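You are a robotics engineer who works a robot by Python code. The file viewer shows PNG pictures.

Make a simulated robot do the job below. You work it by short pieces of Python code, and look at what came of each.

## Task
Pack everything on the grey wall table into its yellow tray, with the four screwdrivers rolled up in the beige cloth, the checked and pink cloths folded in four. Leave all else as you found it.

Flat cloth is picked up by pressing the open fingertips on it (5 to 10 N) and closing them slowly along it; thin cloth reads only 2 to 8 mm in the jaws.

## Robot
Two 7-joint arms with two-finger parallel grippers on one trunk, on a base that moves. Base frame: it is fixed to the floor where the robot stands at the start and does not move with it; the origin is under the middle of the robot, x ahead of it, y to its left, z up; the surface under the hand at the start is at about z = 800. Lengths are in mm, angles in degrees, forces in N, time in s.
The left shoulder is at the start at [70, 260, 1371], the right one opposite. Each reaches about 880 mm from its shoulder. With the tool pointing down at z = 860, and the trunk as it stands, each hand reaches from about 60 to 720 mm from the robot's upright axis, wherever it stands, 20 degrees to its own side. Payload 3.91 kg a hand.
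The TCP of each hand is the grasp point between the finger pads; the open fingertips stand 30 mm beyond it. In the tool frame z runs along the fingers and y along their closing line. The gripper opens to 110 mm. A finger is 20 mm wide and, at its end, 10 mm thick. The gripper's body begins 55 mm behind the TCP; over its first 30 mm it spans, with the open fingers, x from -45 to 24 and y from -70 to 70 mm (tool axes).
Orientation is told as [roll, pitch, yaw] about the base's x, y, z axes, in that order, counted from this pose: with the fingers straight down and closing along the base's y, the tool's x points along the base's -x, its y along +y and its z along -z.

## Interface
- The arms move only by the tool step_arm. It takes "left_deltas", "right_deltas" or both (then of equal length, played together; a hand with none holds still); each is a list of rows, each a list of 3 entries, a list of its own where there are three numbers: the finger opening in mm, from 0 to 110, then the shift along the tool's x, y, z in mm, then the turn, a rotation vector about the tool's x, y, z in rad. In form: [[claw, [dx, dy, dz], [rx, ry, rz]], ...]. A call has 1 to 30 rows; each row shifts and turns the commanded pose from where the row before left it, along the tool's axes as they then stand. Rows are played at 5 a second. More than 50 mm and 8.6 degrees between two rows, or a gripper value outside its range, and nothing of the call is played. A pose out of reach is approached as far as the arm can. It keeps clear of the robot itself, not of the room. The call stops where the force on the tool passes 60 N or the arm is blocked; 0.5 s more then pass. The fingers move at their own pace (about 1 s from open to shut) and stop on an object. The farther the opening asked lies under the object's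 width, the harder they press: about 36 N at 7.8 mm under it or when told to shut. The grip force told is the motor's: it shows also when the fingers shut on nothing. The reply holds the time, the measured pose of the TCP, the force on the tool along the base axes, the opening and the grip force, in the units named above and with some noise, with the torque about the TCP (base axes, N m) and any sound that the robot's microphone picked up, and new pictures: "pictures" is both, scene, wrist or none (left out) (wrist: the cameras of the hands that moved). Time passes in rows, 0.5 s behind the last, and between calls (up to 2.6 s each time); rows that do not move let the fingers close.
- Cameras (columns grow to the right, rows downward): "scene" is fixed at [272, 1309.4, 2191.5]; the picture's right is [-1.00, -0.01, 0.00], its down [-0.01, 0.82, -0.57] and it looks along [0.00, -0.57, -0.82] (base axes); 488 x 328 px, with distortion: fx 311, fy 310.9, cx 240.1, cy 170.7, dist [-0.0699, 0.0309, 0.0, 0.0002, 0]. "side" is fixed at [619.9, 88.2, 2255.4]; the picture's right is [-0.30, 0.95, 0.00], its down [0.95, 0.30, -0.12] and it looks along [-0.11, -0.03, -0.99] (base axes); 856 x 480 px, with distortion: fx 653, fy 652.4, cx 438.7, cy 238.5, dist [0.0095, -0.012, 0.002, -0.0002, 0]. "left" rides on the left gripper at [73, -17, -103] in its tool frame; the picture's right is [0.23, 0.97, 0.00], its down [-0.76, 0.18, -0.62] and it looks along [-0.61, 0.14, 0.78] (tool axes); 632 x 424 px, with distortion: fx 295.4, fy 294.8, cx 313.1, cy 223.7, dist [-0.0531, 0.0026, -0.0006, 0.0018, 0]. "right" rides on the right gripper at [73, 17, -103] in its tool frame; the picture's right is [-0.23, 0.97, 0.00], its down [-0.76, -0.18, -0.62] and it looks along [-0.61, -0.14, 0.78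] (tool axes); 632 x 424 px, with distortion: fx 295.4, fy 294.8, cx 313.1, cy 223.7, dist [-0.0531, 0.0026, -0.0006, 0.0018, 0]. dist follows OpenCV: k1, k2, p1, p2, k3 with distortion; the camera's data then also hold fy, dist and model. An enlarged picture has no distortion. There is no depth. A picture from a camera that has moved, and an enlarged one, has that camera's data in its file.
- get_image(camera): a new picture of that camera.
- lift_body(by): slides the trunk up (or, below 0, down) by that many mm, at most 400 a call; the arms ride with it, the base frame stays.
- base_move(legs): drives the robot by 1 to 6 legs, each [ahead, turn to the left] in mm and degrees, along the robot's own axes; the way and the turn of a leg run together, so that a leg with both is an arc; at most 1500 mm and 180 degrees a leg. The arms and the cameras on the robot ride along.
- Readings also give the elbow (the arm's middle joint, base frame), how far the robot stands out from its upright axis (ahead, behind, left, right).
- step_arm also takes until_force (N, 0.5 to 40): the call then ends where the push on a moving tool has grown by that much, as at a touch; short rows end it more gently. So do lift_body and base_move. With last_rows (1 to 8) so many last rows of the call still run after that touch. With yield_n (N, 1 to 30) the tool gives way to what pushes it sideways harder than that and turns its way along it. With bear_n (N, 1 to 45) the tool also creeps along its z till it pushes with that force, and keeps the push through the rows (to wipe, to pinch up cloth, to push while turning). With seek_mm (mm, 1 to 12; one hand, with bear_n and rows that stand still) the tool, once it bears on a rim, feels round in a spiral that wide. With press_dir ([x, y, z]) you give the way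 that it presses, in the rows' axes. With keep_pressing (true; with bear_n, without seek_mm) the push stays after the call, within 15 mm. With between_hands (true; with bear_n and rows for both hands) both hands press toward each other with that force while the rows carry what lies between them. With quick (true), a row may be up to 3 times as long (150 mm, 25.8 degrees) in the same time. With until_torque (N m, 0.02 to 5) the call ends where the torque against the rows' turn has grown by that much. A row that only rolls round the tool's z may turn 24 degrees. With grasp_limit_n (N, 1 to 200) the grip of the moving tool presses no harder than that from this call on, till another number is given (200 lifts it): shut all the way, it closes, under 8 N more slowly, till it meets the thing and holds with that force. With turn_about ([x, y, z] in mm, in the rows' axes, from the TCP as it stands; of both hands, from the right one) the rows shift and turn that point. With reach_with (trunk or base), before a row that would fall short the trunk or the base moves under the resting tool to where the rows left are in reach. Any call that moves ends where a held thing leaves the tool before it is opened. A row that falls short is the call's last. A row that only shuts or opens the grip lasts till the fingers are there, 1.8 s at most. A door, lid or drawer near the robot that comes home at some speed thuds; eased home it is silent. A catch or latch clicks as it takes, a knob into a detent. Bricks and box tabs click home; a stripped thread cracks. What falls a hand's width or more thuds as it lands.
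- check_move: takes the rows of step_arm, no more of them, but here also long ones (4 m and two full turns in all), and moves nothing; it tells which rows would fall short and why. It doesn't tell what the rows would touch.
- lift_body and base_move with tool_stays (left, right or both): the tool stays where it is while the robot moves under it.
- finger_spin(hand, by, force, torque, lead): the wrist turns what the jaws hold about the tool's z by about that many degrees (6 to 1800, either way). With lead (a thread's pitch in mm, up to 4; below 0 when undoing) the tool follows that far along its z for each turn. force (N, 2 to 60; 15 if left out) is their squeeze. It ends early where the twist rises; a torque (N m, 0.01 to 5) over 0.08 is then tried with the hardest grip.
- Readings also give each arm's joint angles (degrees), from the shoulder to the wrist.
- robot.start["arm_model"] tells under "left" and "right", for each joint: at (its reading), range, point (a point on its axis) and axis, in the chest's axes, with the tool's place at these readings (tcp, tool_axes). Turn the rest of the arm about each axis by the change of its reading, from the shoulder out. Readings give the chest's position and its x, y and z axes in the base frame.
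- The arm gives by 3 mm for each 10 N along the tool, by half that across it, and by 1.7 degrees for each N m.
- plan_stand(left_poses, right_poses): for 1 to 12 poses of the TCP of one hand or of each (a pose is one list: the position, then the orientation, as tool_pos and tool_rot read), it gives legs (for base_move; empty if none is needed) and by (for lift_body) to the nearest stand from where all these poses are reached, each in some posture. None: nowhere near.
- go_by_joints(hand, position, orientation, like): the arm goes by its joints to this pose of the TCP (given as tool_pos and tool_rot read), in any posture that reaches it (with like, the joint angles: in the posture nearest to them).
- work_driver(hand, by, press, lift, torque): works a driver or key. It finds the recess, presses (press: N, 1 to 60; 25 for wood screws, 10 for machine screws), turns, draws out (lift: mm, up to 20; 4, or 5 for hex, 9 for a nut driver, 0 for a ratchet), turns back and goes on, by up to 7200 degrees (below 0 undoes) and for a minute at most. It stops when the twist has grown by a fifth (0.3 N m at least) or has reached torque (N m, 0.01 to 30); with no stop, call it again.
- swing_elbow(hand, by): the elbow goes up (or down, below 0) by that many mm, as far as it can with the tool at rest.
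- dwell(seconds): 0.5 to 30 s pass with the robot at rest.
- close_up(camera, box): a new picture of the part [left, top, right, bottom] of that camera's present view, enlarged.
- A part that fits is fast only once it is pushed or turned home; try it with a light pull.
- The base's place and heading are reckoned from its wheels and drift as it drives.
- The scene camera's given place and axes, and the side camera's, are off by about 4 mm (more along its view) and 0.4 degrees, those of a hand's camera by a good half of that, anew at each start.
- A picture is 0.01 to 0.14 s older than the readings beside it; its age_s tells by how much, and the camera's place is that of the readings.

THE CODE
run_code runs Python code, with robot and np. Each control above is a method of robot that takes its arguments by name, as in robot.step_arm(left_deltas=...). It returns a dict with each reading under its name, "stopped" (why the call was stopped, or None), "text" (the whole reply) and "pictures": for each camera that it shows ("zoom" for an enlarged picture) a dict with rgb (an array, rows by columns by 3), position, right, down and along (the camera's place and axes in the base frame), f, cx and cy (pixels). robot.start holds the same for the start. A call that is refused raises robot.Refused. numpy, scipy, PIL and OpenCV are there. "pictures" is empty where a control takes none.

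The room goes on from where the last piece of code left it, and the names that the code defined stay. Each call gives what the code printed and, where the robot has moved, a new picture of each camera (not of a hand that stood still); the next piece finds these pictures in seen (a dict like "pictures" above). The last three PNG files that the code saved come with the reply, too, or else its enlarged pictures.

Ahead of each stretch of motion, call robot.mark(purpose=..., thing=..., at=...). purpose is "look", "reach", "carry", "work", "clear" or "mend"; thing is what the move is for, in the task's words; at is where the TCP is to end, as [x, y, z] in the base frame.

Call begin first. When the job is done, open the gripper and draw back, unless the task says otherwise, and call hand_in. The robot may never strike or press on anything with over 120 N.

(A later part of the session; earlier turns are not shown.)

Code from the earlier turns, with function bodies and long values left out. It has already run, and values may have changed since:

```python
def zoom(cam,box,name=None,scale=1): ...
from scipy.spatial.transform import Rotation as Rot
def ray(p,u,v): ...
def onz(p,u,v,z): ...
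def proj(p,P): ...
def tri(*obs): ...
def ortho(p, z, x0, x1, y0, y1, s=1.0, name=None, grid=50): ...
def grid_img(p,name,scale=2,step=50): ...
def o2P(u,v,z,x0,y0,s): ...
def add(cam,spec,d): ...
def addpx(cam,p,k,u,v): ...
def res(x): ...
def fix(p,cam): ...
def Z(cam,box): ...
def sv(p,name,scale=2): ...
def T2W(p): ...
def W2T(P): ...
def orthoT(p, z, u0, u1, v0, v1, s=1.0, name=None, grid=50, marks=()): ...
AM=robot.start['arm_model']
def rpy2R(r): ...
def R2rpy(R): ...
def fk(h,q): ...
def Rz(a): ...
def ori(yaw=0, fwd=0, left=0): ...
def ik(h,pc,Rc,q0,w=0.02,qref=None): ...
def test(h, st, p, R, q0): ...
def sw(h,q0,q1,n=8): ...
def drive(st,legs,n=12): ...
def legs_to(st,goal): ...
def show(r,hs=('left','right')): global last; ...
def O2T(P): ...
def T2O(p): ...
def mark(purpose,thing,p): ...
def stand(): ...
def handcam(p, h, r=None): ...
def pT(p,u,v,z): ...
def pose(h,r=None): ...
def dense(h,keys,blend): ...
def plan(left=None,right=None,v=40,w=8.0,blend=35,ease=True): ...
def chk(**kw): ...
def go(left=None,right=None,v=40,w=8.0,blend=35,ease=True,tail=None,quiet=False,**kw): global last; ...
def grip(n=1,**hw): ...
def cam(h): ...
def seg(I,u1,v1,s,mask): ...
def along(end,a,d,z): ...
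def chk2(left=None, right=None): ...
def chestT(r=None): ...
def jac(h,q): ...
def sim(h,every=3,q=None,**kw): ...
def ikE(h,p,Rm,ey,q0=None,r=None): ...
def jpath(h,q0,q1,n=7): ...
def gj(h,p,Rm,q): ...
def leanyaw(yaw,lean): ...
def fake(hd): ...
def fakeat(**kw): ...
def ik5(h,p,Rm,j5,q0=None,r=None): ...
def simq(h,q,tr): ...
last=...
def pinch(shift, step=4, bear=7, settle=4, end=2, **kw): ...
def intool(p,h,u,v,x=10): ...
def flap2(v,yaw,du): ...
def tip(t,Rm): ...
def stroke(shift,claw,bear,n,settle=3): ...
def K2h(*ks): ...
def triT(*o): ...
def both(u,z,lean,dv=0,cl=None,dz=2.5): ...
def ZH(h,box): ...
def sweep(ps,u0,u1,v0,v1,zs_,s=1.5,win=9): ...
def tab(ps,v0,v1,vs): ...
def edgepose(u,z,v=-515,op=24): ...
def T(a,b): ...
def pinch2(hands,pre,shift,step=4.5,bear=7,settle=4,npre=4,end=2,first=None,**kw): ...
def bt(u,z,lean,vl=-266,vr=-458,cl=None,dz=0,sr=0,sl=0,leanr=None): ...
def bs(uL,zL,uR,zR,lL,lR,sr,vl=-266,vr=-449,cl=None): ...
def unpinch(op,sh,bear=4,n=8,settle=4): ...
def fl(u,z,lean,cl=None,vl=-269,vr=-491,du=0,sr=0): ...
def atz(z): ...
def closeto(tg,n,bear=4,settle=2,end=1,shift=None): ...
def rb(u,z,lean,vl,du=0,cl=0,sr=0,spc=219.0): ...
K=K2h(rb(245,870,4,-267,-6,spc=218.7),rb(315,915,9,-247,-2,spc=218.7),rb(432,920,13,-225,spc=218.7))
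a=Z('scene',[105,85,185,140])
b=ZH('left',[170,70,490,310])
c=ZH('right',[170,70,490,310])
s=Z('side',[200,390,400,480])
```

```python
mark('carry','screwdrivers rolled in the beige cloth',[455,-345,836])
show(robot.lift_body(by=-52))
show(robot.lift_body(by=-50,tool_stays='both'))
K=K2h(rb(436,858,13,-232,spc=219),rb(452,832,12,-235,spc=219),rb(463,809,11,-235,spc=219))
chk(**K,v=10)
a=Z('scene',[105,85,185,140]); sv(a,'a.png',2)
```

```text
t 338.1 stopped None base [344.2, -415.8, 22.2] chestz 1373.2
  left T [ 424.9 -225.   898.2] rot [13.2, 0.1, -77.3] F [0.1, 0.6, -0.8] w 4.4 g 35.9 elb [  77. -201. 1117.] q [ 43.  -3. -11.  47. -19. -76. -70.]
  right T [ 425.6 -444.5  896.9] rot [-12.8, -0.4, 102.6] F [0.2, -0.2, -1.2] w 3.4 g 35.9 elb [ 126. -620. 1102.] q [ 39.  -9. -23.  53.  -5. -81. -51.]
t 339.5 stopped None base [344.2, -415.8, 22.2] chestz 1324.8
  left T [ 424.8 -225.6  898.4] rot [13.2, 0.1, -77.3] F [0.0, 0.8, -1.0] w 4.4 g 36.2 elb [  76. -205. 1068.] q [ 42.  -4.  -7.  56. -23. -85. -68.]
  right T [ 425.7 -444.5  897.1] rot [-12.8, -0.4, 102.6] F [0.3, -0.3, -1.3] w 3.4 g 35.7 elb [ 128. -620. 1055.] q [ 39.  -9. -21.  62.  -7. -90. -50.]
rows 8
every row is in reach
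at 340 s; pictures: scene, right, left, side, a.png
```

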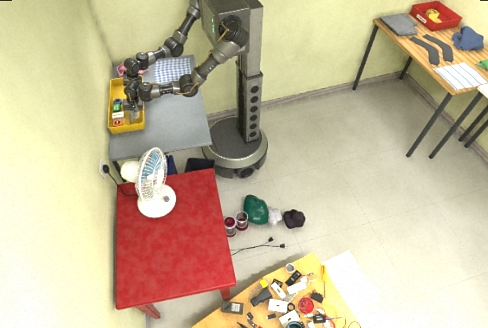

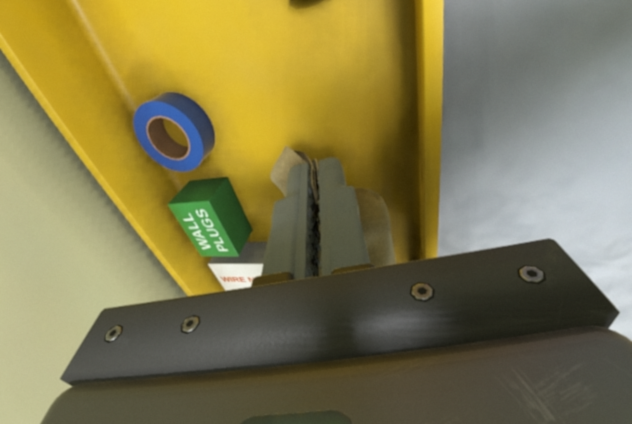

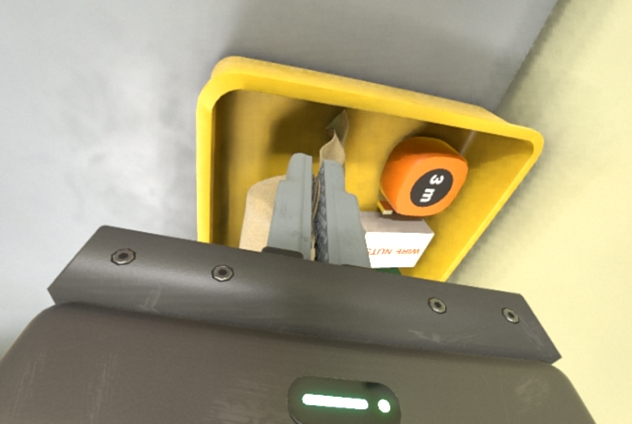

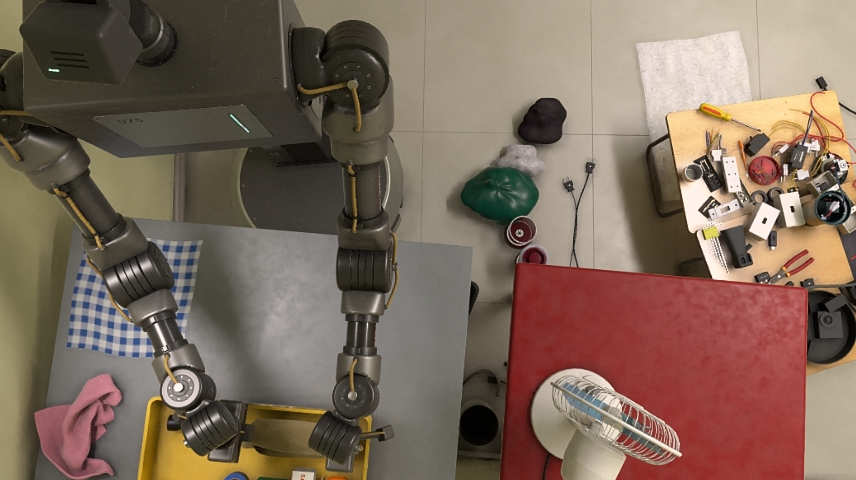

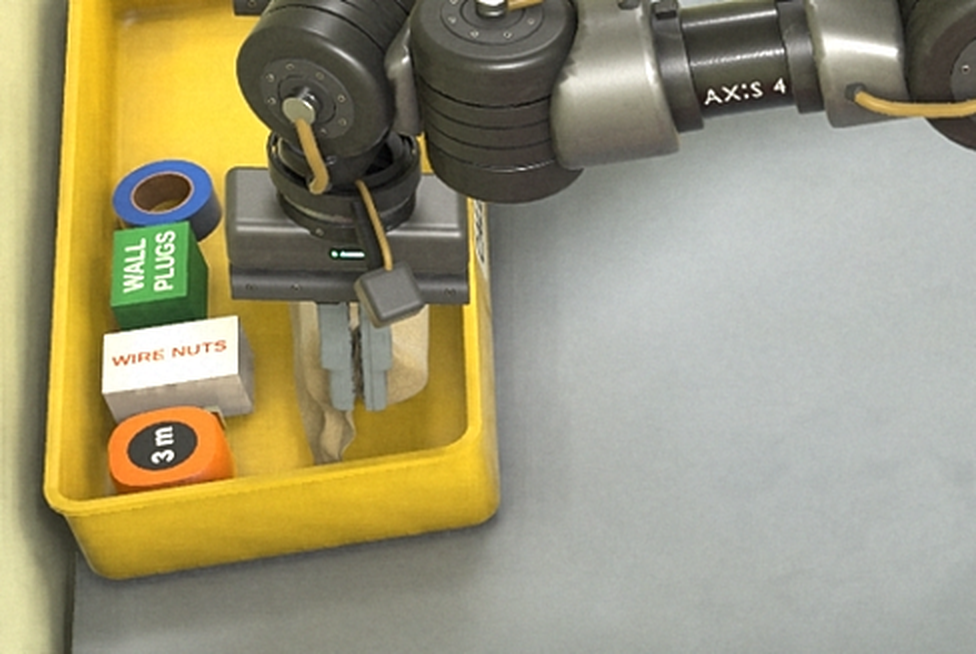

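```python
K=K2h(rb(433,856,13,-233,spc=219),rb(453,836,12,-236,spc=219),rb(465,809,11,-236,spc=219))
go(**K,v=5,blend=15,until_force=6)
a=Z('scene',[105,85,185,140]); sv(a,'a.png',2)
s=Z('side',[200,390,400,480]); sv(s,'b.png',1.4)
```

```text
t 343.4 stopped stopped in row 16 (right hand): the force on the tool changed by as much as was asked; the commanded pose now lies on the row's line, as far along as the tool got base [344.2, -415.8, 22.2] chestz 1323.3
  left T [ 456.6 -235.5  844.1] rot [11.0, -0.4, -77.4] F [0.2, 0.9, 1.5] w 4.4 g 35.7 elb [ 132. -222. 1145.] q [ 57.  -8.  -9.  17.  -7. -63. -82.]
  right T [ 457.  -455.4  844.2] rot [-11.4, -0.1, 102.6] F [0.6, -0.8, 2.0] w 3.4 g 35.9 elb [ 157. -612. 1087.] q [ 46. -10. -20.  39.  -7. -75. -52.]
  > left joints allow a turn about the tool's z of: [90.0, -270.0]
  > right joints allow a turn about the tool's z of: [90.0, -160.0]
  > stopped in row 16 (right hand): the force on the tool changed by as much as was asked; the commanded pose now lies on the row's line, as far along as the tool got
  rows 16 err {'left': array([-2.6,  0.5,  5.7]), 'right': array([-2.3, -0.4,  5.8])}
at 344 s; pictures: scene, right, left, side, a.png, b.png
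```

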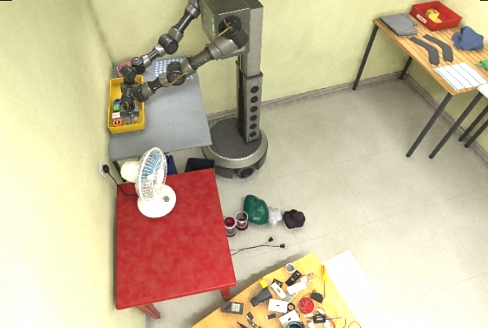

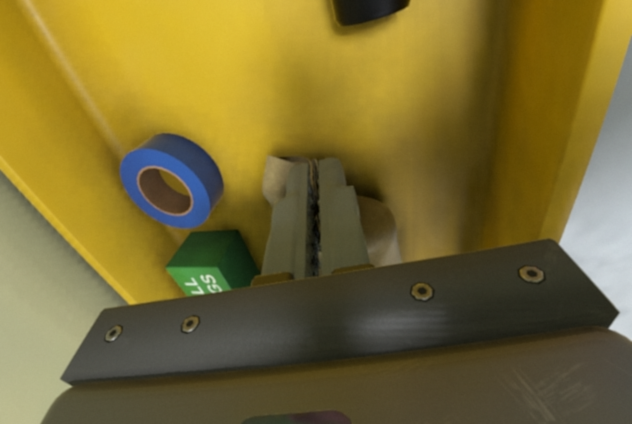

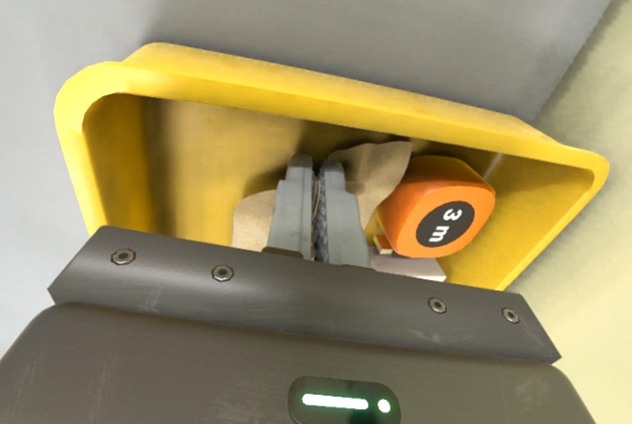

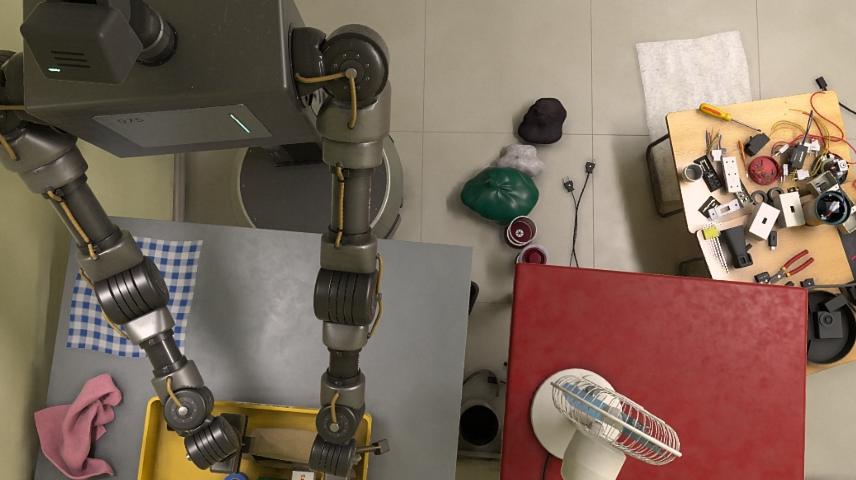

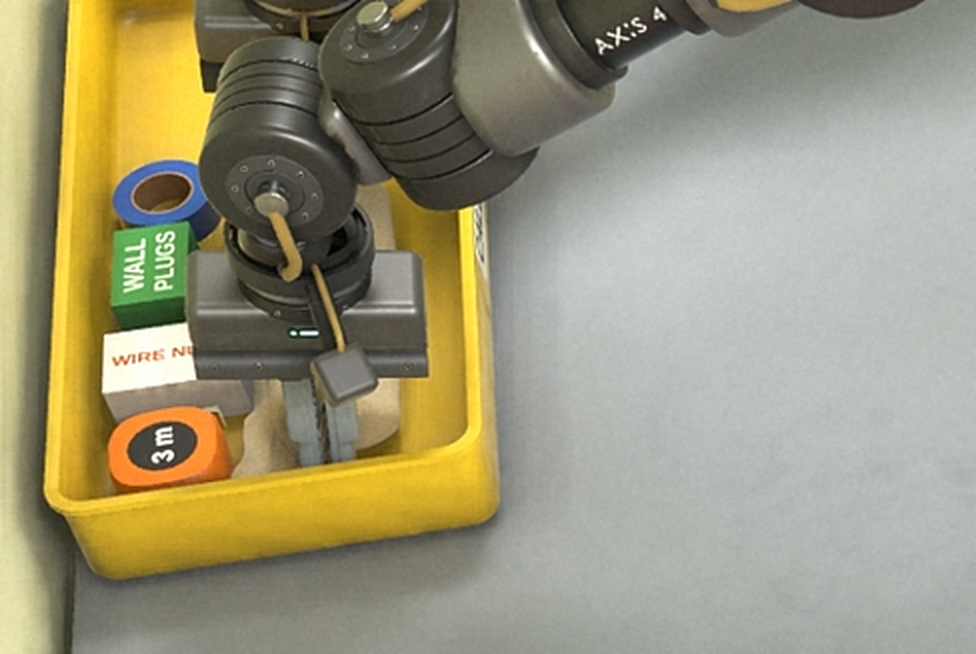

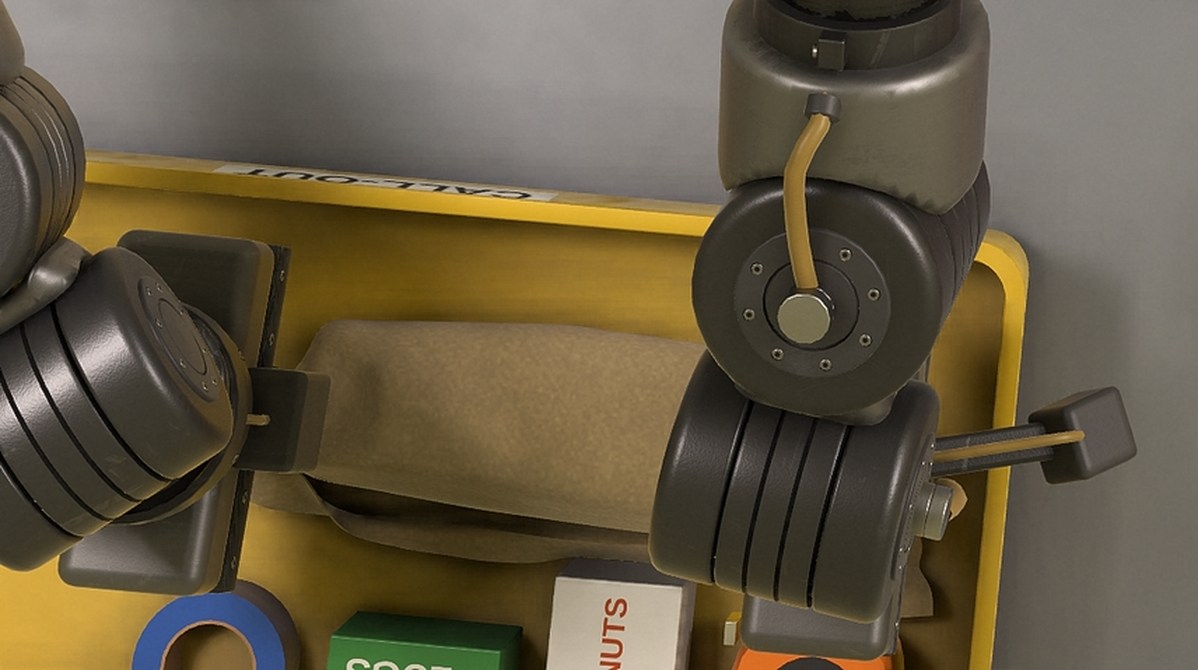

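```python
mark('clear','screwdrivers rolled in the beige cloth',[440,-345,950])
pl,Rl=pose('left');pr,Rr_=pose('right')
go(left=[(pl+[0,1,-1.5],Rl,10),(pl+[0,4,-1.5],Rl,22),(pl+[0,7,0],Rl,24),(pl+[-3,12,18],Rl,24)],
   right=[(pr+[0,-1,-1.5],Rr_,10),(pr+[0,-4,-1.5],Rr_,22),(pr+[0,-8,0],Rr_,24),(pr+[-3,-16,18],Rr_,24)],v=[1.2,2,2,7],blend=2,quiet=True)
a=cam('left');b=cam('right')
sv(a,'a.png',1.3);sv(b,'b.png',1.3);show(last)
s=Z('side',[200,390,400,480]); sv(s,'c.png',1.4)
```

```text
rows 9 err {'left': array([ 0.6, -0.3, -1.1]), 'right': array([ 0.7,  0.1, -1. ])}
t 345.8 stopped None base [344.2, -415.8, 22.2] chestz 1323.4
  left T [ 454.3 -223.8  861. ] rot [11.1, -0.1, -77.3] F [0.1, 0.4, 0.3] w 22.8 g 0.0 elb [ 115. -211. 1117.] q [ 52.  -6.  -9.  31. -11. -72. -78.]
  right T [ 454.7 -471.2  861.2] rot [-11.0, 0.2, 102.7] F [0.0, -0.1, -0.4] w 22.1 g 0.0 elb [ 150. -625. 1074.] q [ 44.  -8. -18.  48.  -9. -82. -52.]
  > left joints allow a turn about the tool's z of: [120.0, -300.0]
  > right joints allow a turn about the tool's z of: [110.0, -250.0]
at 346 s; pictures: scene, right, left, side, a.png, b.png, c.png
```

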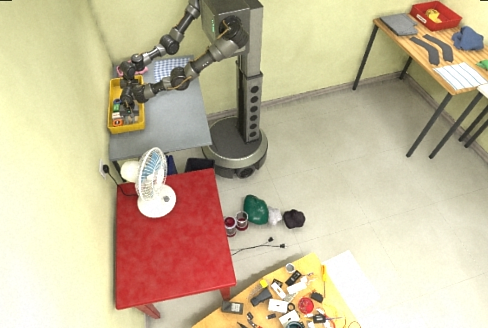

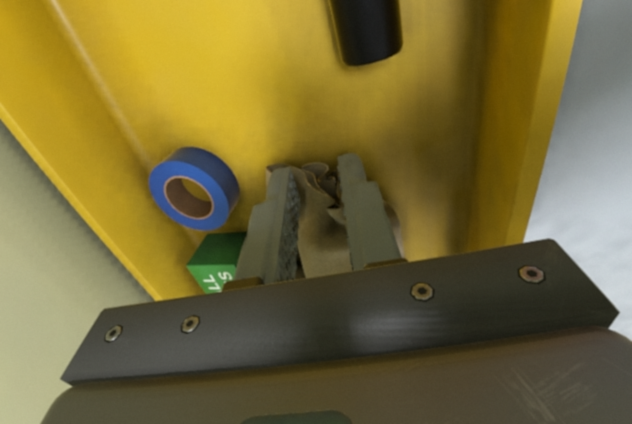

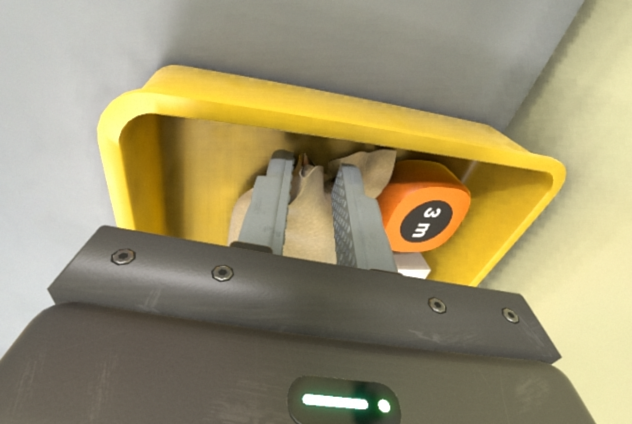

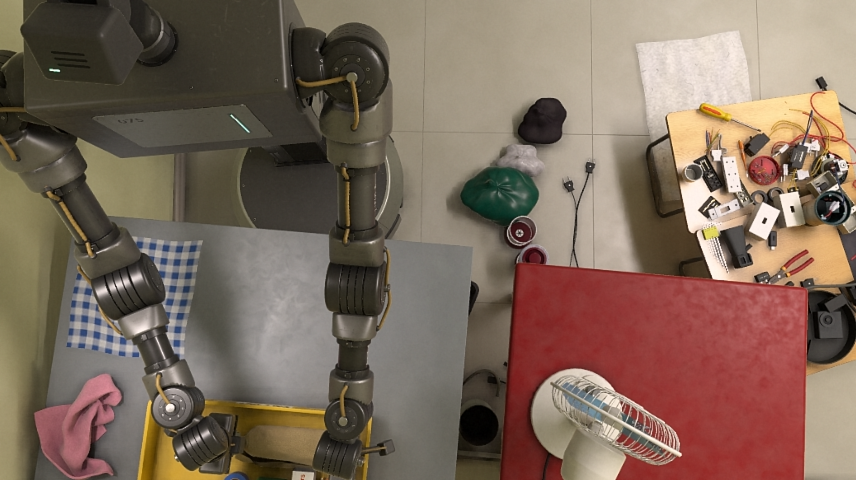

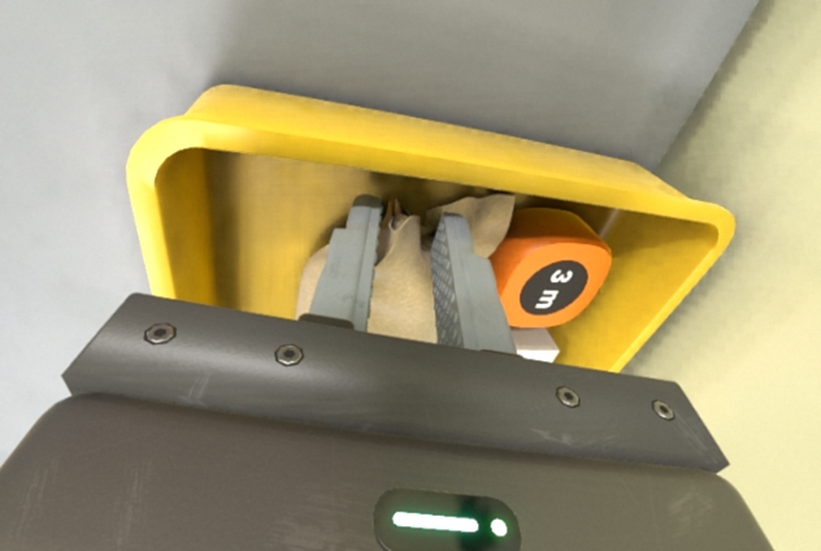

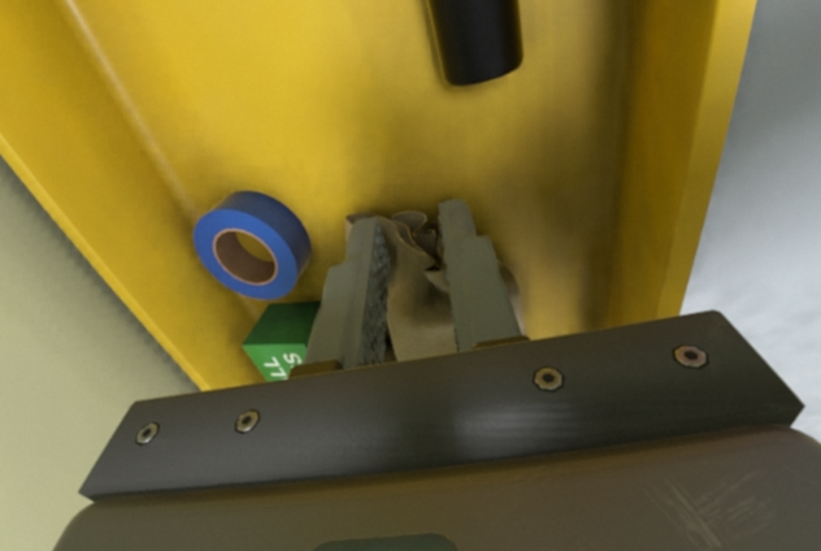

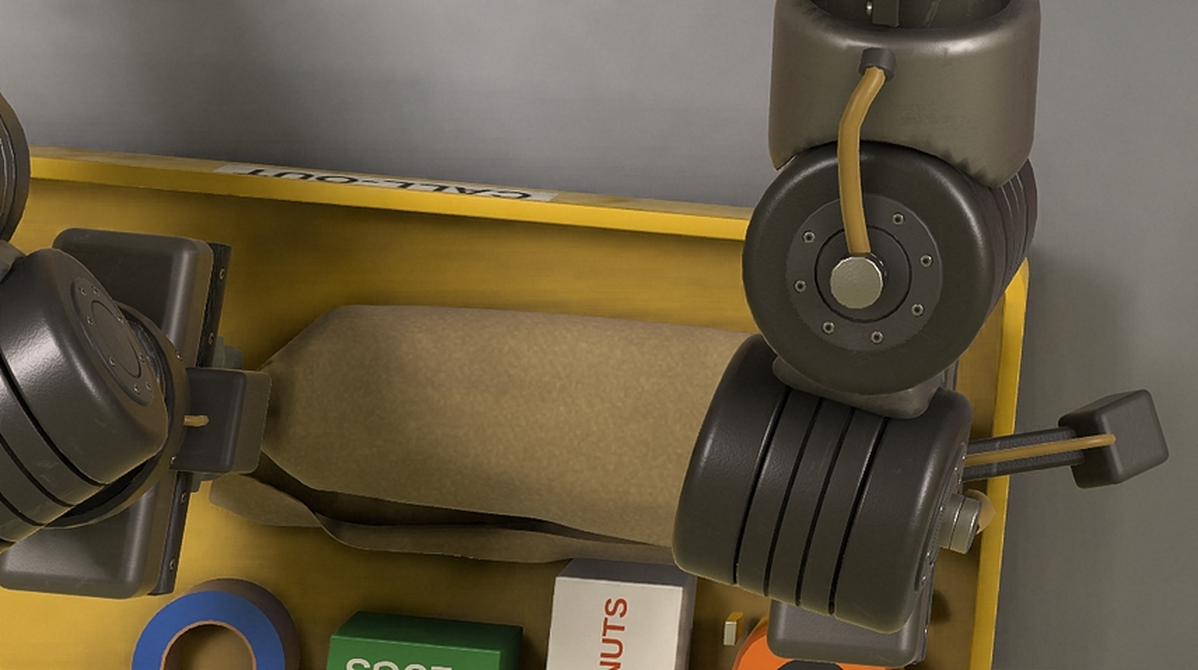

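```python
show(robot.lift_body(by=80))
a=ZH('left',[170,70,490,310]);b=ZH('right',[170,70,490,310])
sv(a,'a.png',1.3);sv(b,'b.png',1.3)
s=Z('scene',[105,85,165,135]); sv(s,'c.png',2)
```

```text
t 347.4 stopped None base [344.2, -415.8, 22.2] chestz 1403.7
  left T [ 454.4 -223.7  940. ] rot [11.1, -0.2, -77.3] F [0.2, 0.0, 0.5] w 22.8 g 0.0 elb [ 115. -211. 1197.] q [ 52.  -6.  -9.  31. -10. -71. -79.]
  right T [ 454.7 -470.7  939.7] rot [-10.9, 0.3, 102.6] F [0.2, -0.6, -0.1] w 22.1 g 0.1 elb [ 150. -624. 1154.] q [ 44.  -8. -18.  47.  -9. -81. -52.]
at 347 s; pictures: scene, right, left, side, a.png, b.png, c.png
```

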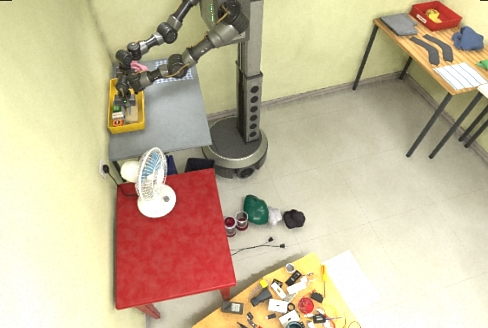

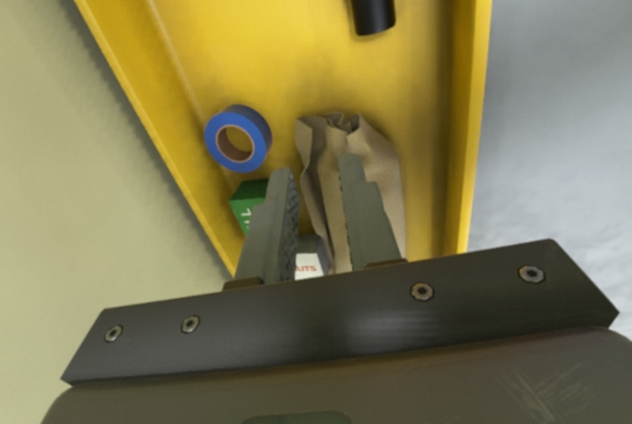

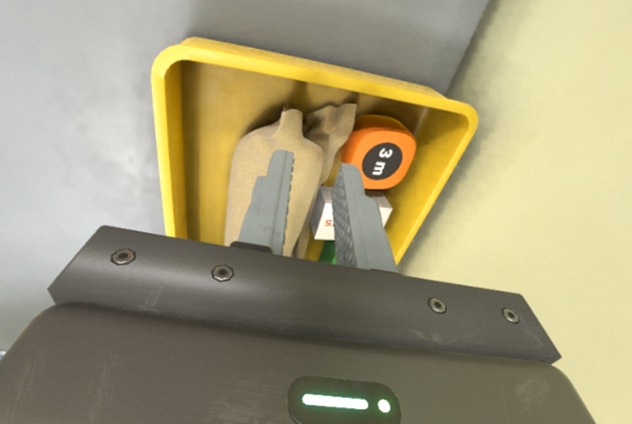

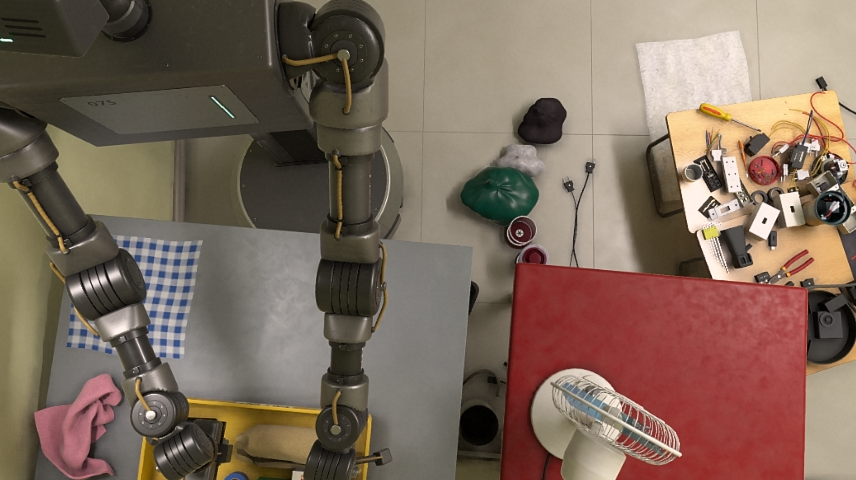

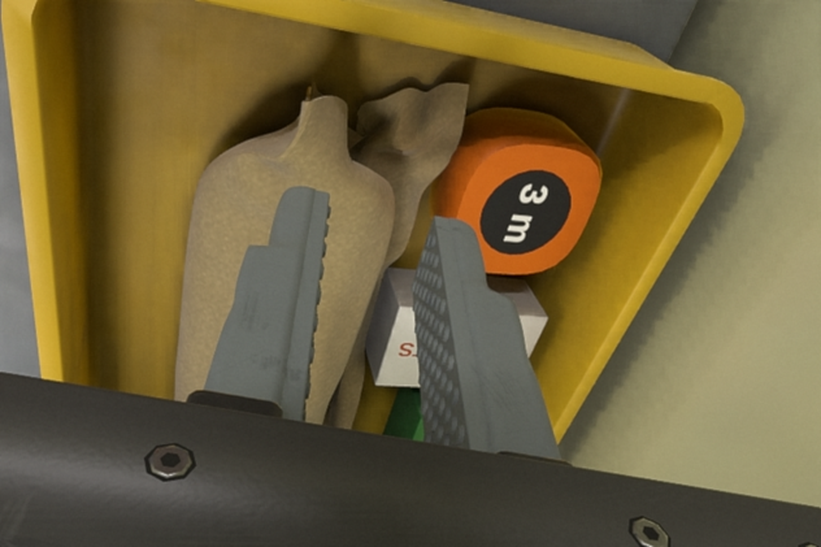

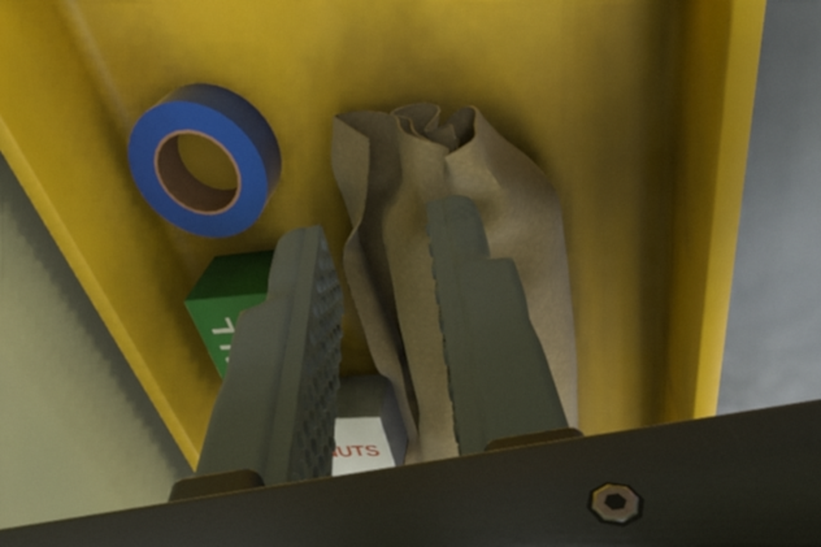

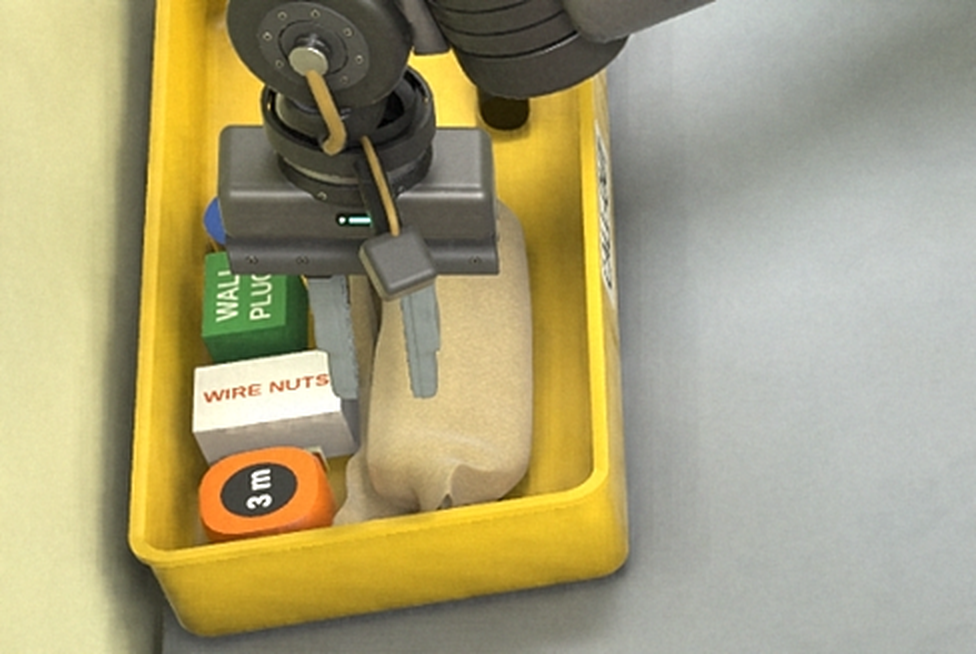

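```python
for h in ('left','right'):
    print(h,AM[h]['range'])
    p,R_,pts,_=fk(h,np.array(last[h+'_joint angles']));o,B=chestT();print(np.round([B@x+o for x in pts]))
print(last['text'])
```

```text
left [[-66.0, 170.0], [-23.0, 147.0], [-147.0, 147.0], [2.0, 144.0], [-84.0, 84.0], [-115.0, 115.0], [-172.0, 172.0]]
[[-190. -292. 1404.]
 [-202. -221. 1404.]
 [-113. -217. 1334.]
 [ 116. -211. 1197.]
 [ 342. -209. 1137.]
 [ 418. -223. 1127.]
 [ 428. -223. 1073.]]
right [[-66.0, 170.0], [-23.0, 147.0], [-147.0, 147.0], [2.0, 144.0], [-84.0, 84.0], [-115.0, 115.0], [-172.0, 172.0]]
[[-126. -662. 1404.]
 [-114. -733. 1404.]
 [ -40. -704. 1322.]
 [ 150. -624. 1153.]
 [ 357. -516. 1126.]
 [ 418. -470. 1126.]
 [ 429. -470. 1072.]]
t: 347.4
left_tool_pos: [951.6, -5.5, 940.0]
left_tool_rot: [11.1, -0.2, -77.3]
left_force: [0.2, 0.0, 0.5]
left_wrist_torque: [0.01, 0.05, 0.01]
left_gripper_width: 22.8
left_grasp_force: 0.0
left_joint angles: [52.1, -6.1, -8.9, 30.6, -10.5, -71.4, -79.0]
left_elbow: [618.0, -68.0, 1197.0]
right_tool_pos: [1006.1, -246.4, 939.7]
right_tool_rot: [-10.9, 0.3, 102.6]
right_force: [0.2, -0.6, -0.1]
right_wrist_torque: [0.07, 0.0, 0.01]
right_gripper_width: 22.1
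right_grasp_force: 0.1
right_joint angles: [43.6, -8.0, -18.1, 47.2, -8.8, -81.4, -52.2]
right_elbow: [743.0, -463.0, 1154.0]
trunk travel left (down, up): [-914.0, 26.0]
robot x, y, heading: [344.2, -415.8, 22.2]
stands out: [760.0, 280.0, 320.0, 320.0]
chest position: [345.4, -413.8, 1403.7]
chest axes: [[0.9237, 0.3831, -0.0007], [-0.3831, 0.9237, 0.0], [0.0006, 0.0003, 1.0]]
at 347 s; pictures: none, as the robot has not moved
```

```python
def virt(hd_abs,cz):
    f=fake(hd_abs-stand()[2]);c=list(last['chest position']);c[2]=cz;f['chest position']=c;return f
def ikv(h,t,Rm,hd,cz,ey=260,q0=None,pr=True,lab=''):
    r=virt(hd,cz);p=tip(t,Rm)[0]
    best=None
    for j7 in ([None] if q0 is not None else [-120,-40,40,120]):
        qq=np.array(last[h+'_joint angles'] if q0 is None else q0,float)
        if j7 is not None: qq[6]=j7
        q,e=ikE(h,p,Rm,ey,q0=qq,r=r)
        if best is None or e<best[1]-0.05: best=(q,e)
    q,e=best;o,B=chestT(r);pts=fk(h,q)[2]
    if pr: print(lab,h,np.round(t),'q',q.round(),'e',round(e,1),'elb',(B@pts[3]+o).round(),'wr',(B@pts[4]+o).round())
    return q,e
for hd in(-10,-25,-40):
  for cz in (1400,):
    print('--- heading',hd,cz)
    ikv('left',[258,-738,801],ori(180),hd,cz,lab='pinch')
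    ikv('left',[258,-738,801],ori(0),hd,cz,lab='pinch0')
    ikv('right',[72,-734,801],ori(0),hd,cz,lab='pinch')
    ikv('right',[72,-734,801],ori(180),hd,cz,lab='pinch180')
    ikv('left',[258,-700,930],ori(180,8,-15),hd,cz,lab='up')
    ikv('right',[72,-700,930],ori(0,8,-15),hd,cz,lab='up')
    ikv('right',[72,-700,930],ori(180,8,-15),hd,cz,lab='up180')
    ikv('left',[258,-480,808],ori(180,0,-35),hd,cz,lab='down')
    ikv('right',[72,-480,808],ori(0,0,-35),hd,cz,lab='down')
    ikv('right',[72,-480,808],ori(180,0,-35),hd,cz,lab='down180')
```

```text
--- heading -10 1400
pinch left [ 258 -738  801] q [ 39. -19. -51.  36. -37. -59. -83.] e 54.8 elb [  95. -428. 1142.] wr [ 227. -603. 1059.]
pinch0 left [ 258 -738  801] q [ 39. -19. -51.  36. -37. -59.  97.] e 54.8 elb [  95. -428. 1142.] wr [ 227. -603. 1059.]
pinch right [  72 -734  801] q [-10.   1. -10. 106. -10. -96.  11.] e 0.0 elb [-238. -751. 1022.] wr [  -4. -748. 1013.]
pinch180 right [  72 -734  801] q [ -10.    0.   -9.  106.  -12.  -96. -168.] e 0.0 elb [-238. -749. 1022.] wr [  -4. -750. 1013.]
up left [ 258 -700  930] q [ 58.  -9. -75.  62. -70. -39. -26.] e 0.1 elb [ 184. -386. 1213.] wr [ 263. -606. 1198.]
up right [  72 -700  930] q [   2.   20.  -47.  127.   -3. -111.   42.] e 23.9 elb [-184. -869. 1038.] wr [ -19. -714. 1100.]
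up180 right [  72 -700  930] q [   2.   20.  -47.  127.   -3. -111. -138.] e 23.9 elb [-184. -869. 1038.] wr [ -19. -714. 1100.]
down left [ 258 -480  808] q [  16.   -1.    8.   68.  -77.  -57. -103.] e 0.0 elb [  17. -267. 1045.] wr [ 244. -278.  986.]
down right [  72 -480  808] q [  19.  -19.  -79.   57.    3. -111.   62.] e 3.2 elb [ -59. -627. 1073.] wr [  37. -426. 1002.]
down180 right [  72 -480  808] q [  19.  -19.  -79.   57.    3. -111. -118.] e 3.2 elb [ -59. -627. 1073.] wr [  37. -426. 1002.]
--- heading -25 1400
pinch left [ 258 -738  801] q [ 41. -15. -32.  30. -32. -70. -91.] e 0.2 elb [ 130. -493. 1145.] wr [ 256. -665. 1048.]
pinch0 left [ 258 -738  801] q [ 41. -15. -32.  30. -32. -70.  89.] e 0.2 elb [ 130. -493. 1145.] wr [ 256. -665. 1048.]
pinch right [  72 -734  801] q [  4.   2. -41.  93.  38. -96. -22.] e 0.0 elb [-225. -767. 1023.] wr [ 1.000e+00 -7.050e+02  1.013e+03]
pinch180 right [  72 -734  801] q [  -0.   -1.  -24.   95.  -13.  -96. -168.] e 0.0 elb [-238. -747. 1022.] wr [  -4. -750. 1013.]
up left [ 258 -700  930] q [  19.  -10.  -31.   90.   29.  -95. -151.] e 0.1 elb [  41. -418. 1059.] wr [ 163. -610. 1115.]
up right [  72 -700  930] q [  13.   11.  -58.  117.   -1. -111.   33.] e 18.8 elb [-201. -839. 1037.] wr [ -23. -700. 1100.]
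up180 right [  72 -700  930] q [  13.   11.  -58.  117.   -1. -111. -147.] e 18.8 elb [-201. -839. 1037.] wr [ -23. -701. 1100.]
down left [ 258 -480  808] q [  5.  11.  12.  83. -80. -45. -88.] e 0.2 elb [  32. -236. 1033.] wr [ 260. -278. 1001.]
down right [  72 -480  808] q [  18.  -19.  -88.   64.    0. -106.   58.] e 40.4 elb [-109. -661. 1070.] wr [   7. -466. 1014.]
down180 right [  72 -480  808] q [  18.  -19.  -88.   64.    0. -106. -122.] e 40.3 elb [-109. -661. 1070.] wr [   7. -466. 1014.]
--- heading -40 1400
pinch left [ 258 -738  801] q [ 36.   2. -29.  50. -66. -70. -53.] e 0.0 elb [ 181. -489. 1109.] wr [ 302. -680. 1048.]
pinch0 left [ 258 -738  801] q [  70.    3. -127.   58.  -48.    1. -168.] e 0.0 elb [ 258. -562. 1254.] wr [ 256. -738. 1099.]
pinch right [  72 -734  801] q [  8.  -7. -38.  83.  -3. -93.   2.] e 0.1 elb [-239. -734. 1034.] wr [  -5. -737. 1016.]
pinch180 right [  72 -734  801] q [   8.   -7.  -35.   82.  -16.  -93. -168.] e 0.1 elb [-237. -735. 1034.] wr [  -4. -750. 1016.]
up left [ 258 -700  930] q [  13.    2.  -26.  105.   37. -100. -150.] e 0.0 elb [  79. -405. 1037.] wr [ 165. -611. 1108.]
up right [  72 -700  930] q [  19.    0.  -66.  106.    0. -111.   25.] e 7.0 elb [-218. -797. 1046.] wr [ -22. -684. 1107.]
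up180 right [  72 -700  930] q [  19.    0.  -66.  106.    0. -111. -155.] e 7.0 elb [-218. -797. 1046.] wr [ -23. -684. 1107.]
down left [ 258 -480  808] q [  10.  -13.   45.   93.   80. -109.   96.] e 0.1 elb [  18. -437. 1036.] wr [ 250. -428. 1009.]
down right [  72 -480  808] q [  17.  -19.  -97.   69.   -1. -100.   53.] e 73.0 elb [-166. -679. 1066.] wr [ -28. -496. 1020.]
down180 right [  72 -480  808] q [  17.  -19.  -97.   69.   -1. -100. -127.] e 72.9 elb [-166. -679. 1066.] wr [ -28. -496. 1020.]
at 347 s; pictures: none, as the robot has not moved
```

```python
def pair(c,th,sp,z,lean=0,cl=None,out=0,ex=(0,0),exl=(0,0),exr=(0,0)):
    # c centre (u,v); th: turn of the pair; lean: fingers point to the pair's ahead; ex: extra table-frame lean (fwd,left)
    M=Rz(th);d=M@np.array([0,1.,0]);o={}
    for h,sg,yw,e2 in(('left',1,-90,exl),('right',-1,90,exr)):
        Rm=Rot.from_rotvec(np.radians([ex[1]+e2[1],-ex[0]-e2[0],0])).as_matrix()@M@ori(yw,lean,-sg*out)
        o[h]=(tip(np.r_[c,z]+sg*d*sp/2,Rm)[0],Rm,cl)
    return o
def ikp(k,hd,cz,lab='',ey=260):
    for h in('left','right'):
        p,Rm,_=k[h];ikv(h,p+30*Rm[:,2],Rm,hd,cz,ey=ey,lab=lab)
for hd in(-8,-18):
    cz=1400;print('--- heading',hd)
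    ikp(pair((165,-737),0,185,801),hd,cz,'pinch1')
    ikp(pair((175,-700),0,185,935,15),hd,cz,'up1')
    ikp(pair((270,-480),35,185,935,15,ex=(0,-8)),hd,cz,'start1')
    ikp(pair((140,-570),35,185,808,30),hd,cz,'down1')
    ikp(pair((190,-535),-55,113,801),hd,cz,'pinch2')
    ikp(pair((230,-535),-45,113,935,0,ex=(15,0)),hd,cz,'up2')
    ikp(pair((565,-567),0,113,930,33),hd,1310,'tray1')
    ikp(pair((460,-567),0,113,815,14),hd,1310,'tray2')
```

```text
--- heading -8
pinch1 left [ 165. -644.  801.] q [ 26. -17. -43.  54. -45. -81.   8.] e 0.1 elb [  33. -391. 1088.] wr [ 175. -568. 1033.]
pinch1 right [ 165. -830.  801.] q [  4.  -1.   8.  91. -13. -95. -93.] e 0.0 elb [-138. -763. 1024.] wr [  88. -825. 1014.]
up1 left [ 175. -608.  935.] q [  27.   -5.  -73.   95.   34. -108.  -43.] e 0.1 elb [  48. -324. 1072.] wr [  76. -553. 1111.]
up1 right [ 175. -792.  935.] q [  -0.    0.   -3.  120.    6. -105. -101.] e 0.0 elb [-164. -760. 1021.] wr [  52. -779. 1109.]
start1 left [ 217. -404.  935.] q [   5.    2.  -22.  116.  -10. -110.  -15.] e 0.0 elb [ -65. -248. 1025.] wr [ 121. -360. 1113.]
start1 right [ 323. -556.  935.] q [  27.  -11.  -34.   80.   10.  -97. -108.] e 0.1 elb [   5. -693. 1082.] wr [ 207. -582. 1125.]
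down1 left [  87. -494.  808.] q [  28.    5. -104.   91.   28. -107.   23.] e 0.0 elb [  45. -263. 1060.] wr [ -12. -480.  994.]
down1 right [ 193. -646.  808.] q [ -5.   1.  -8.  96. -37. -61. -88.] e 0.0 elb [-192. -756. 1020.] wr [  41. -755.  997.]
pinch2 left [ 236. -503.  801.] q [ 45.   4. -71.  60. -75. -45.  -4.] e 0.0 elb [ 151. -282. 1141.] wr [ 278. -468. 1076.]
pinch2 right [ 144. -567.  801.] q [  6.  -4. -40.  88.  10. -95. -13.] e 0.1 elb [-126. -721. 1028.] wr [  72. -596. 1015.]
up2 left [ 270. -495.  935.] q [  22.    4.  -49.   99.   27. -105. -105.] e 0.0 elb [  38. -262. 1057.] wr [ 155. -458. 1112.]
up2 right [ 190. -575.  935.] q [  14.    4.  -50.  110.   12. -105.  -14.] e 0.0 elb [ -80. -771. 1038.] wr [  76. -613. 1111.]
tray1 left [ 565. -510.  930.] q [ 60.  -3. -41.  41. -28. -64. -20.] e 0.1 elb [ 207. -323. 1141.] wr [ 407. -445. 1130.]
tray1 right [ 565. -624.  930.] q [ 77. -19. 125.   6.  32.  27. 154.] e 0.1 elb [ 171. -706. 1210.] wr [ 395. -655. 1164.]
tray2 left [ 460. -510.  815.] q [ 52.  -5. -33.  36. -41. -68. -15.] e 0.1 elb [ 180. -333. 1100.] wr [ 382. -441. 1053.]
tray2 right [ 460. -624.  815.] q [ 69. -17. 133.   6.  39.  37. 151.] e 0.1 elb [ 153. -710. 1158.] wr [ 370. -664. 1083.]
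--- heading -18
pinch1 left [ 165. -644.  801.] q [ 44.  -6. -74.  57. -75. -48.  67.] e 0.1 elb [ 152. -406. 1137.] wr [ 218. -622. 1073.]
pinch1 right [ 165. -830.  801.] q [ 17.  -0.   4.  74. -67. -92. -44.] e 0.0 elb [-105. -801. 1047.] wr [ 111. -885. 1019.]
up1 left [ 175. -608.  935.] q [  24.    4.  -66.  104.   24. -111.  -31.] e 0.0 elb [  76. -318. 1059.] wr [  89. -546. 1111.]
up1 right [ 175. -792.  935.] q [   7.    1.  -18.  112.   15. -104. -103.] e 0.0 elb [-167. -781. 1028.] wr [  52. -775. 1111.]
start1 left [ 217. -404.  935.] q [  -3.    1.   -8.  124.  -17. -111.  -13.] e 0.0 elb [ -72. -266. 1020.] wr [ 122. -359. 1112.]
start1 right [ 323. -556.  935.] q [ 57. -14. -63.  49. -76. -52. -10.] e 0.2 elb [  93. -737. 1218.] wr [ 292. -614. 1202.]
down1 left [  87. -494.  808.] q [  30.    9. -110.   95.   43. -111.   23.] e 0.1 elb [  99. -289. 1067.] wr [ -10. -481.  988.]
down1 right [ 193. -646.  808.] q [  4.   2. -22.  89. -37. -60. -83.] e 0.0 elb [-188. -774. 1024.] wr [  44. -759.  999.]
pinch2 left [ 236. -503.  801.] q [ 17.  -4.  -6.  73. -80. -92. -40.] e 0.1 elb [  45. -331. 1048.] wr [ 256. -428. 1019.]
pinch2 right [ 144. -567.  801.] q [ 10.  -9. -41.  79. -11. -92.   0.] e 0.1 elb [-133. -707. 1039.] wr [  80. -612. 1018.]
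up2 left [ 270. -495.  935.] q [  10.    2.  -22.  109.  -14. -107.  -82.] e 0.0 elb [  10. -292. 1033.] wr [ 176. -436. 1114.]
up2 right [ 190. -575.  935.] q [  25.   -2.  -70.   99.   48. -105.  -39.] e 0.0 elb [ -66. -771. 1063.] wr [  66. -583. 1109.]
tray1 left [ 565. -510.  930.] q [ 44.   2. -22.  65.  14. -78. -68.] e 0.0 elb [ 188. -348. 1057.] wr [ 378. -482. 1089.]
tray1 right [ 565. -624.  930.] q [ 65. -19. -42.  21. -20. -44. -44.] e 35.2 elb [ 116. -721. 1181.] wr [ 341. -679. 1131.]
tray2 left [ 460. -510.  815.] q [ 36.   1. -14.  63. -25. -85. -36.] e 0.0 elb [ 155. -338. 1022.] wr [ 361. -448. 1024.]
tray2 right [ 460. -624.  815.] q [ 55. -19. -33.  22. -23. -56. -50.] e 28.6 elb [  94. -718. 1131.] wr [ 311. -679. 1055.]
at 347 s; pictures: none, as the robot has not moved
```

```python
s=Z('side',[40,205,230,385]); 
I=orthoT(s,801,0,340,-570,-950,2.5,'a.png') if False else orthoT(s,801,0,340,-950,-570,2.5,'a.png')
s2=Z('side',[340,430,420,480]); sv(s2,'b.png',1)
pl,Rl=pose('left');print(pl,pl+Rl@[73,-17,-103])
s3=Z('scene',[105,45,205,103]); sv(s3,'c.png',2.4)
```

```text
[ 454.38033775 -223.74185022  940.        ] [ 417.84511825 -150.41260301 1037.54485757]
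at 347 s; pictures: a.png, b.png, c.png
```

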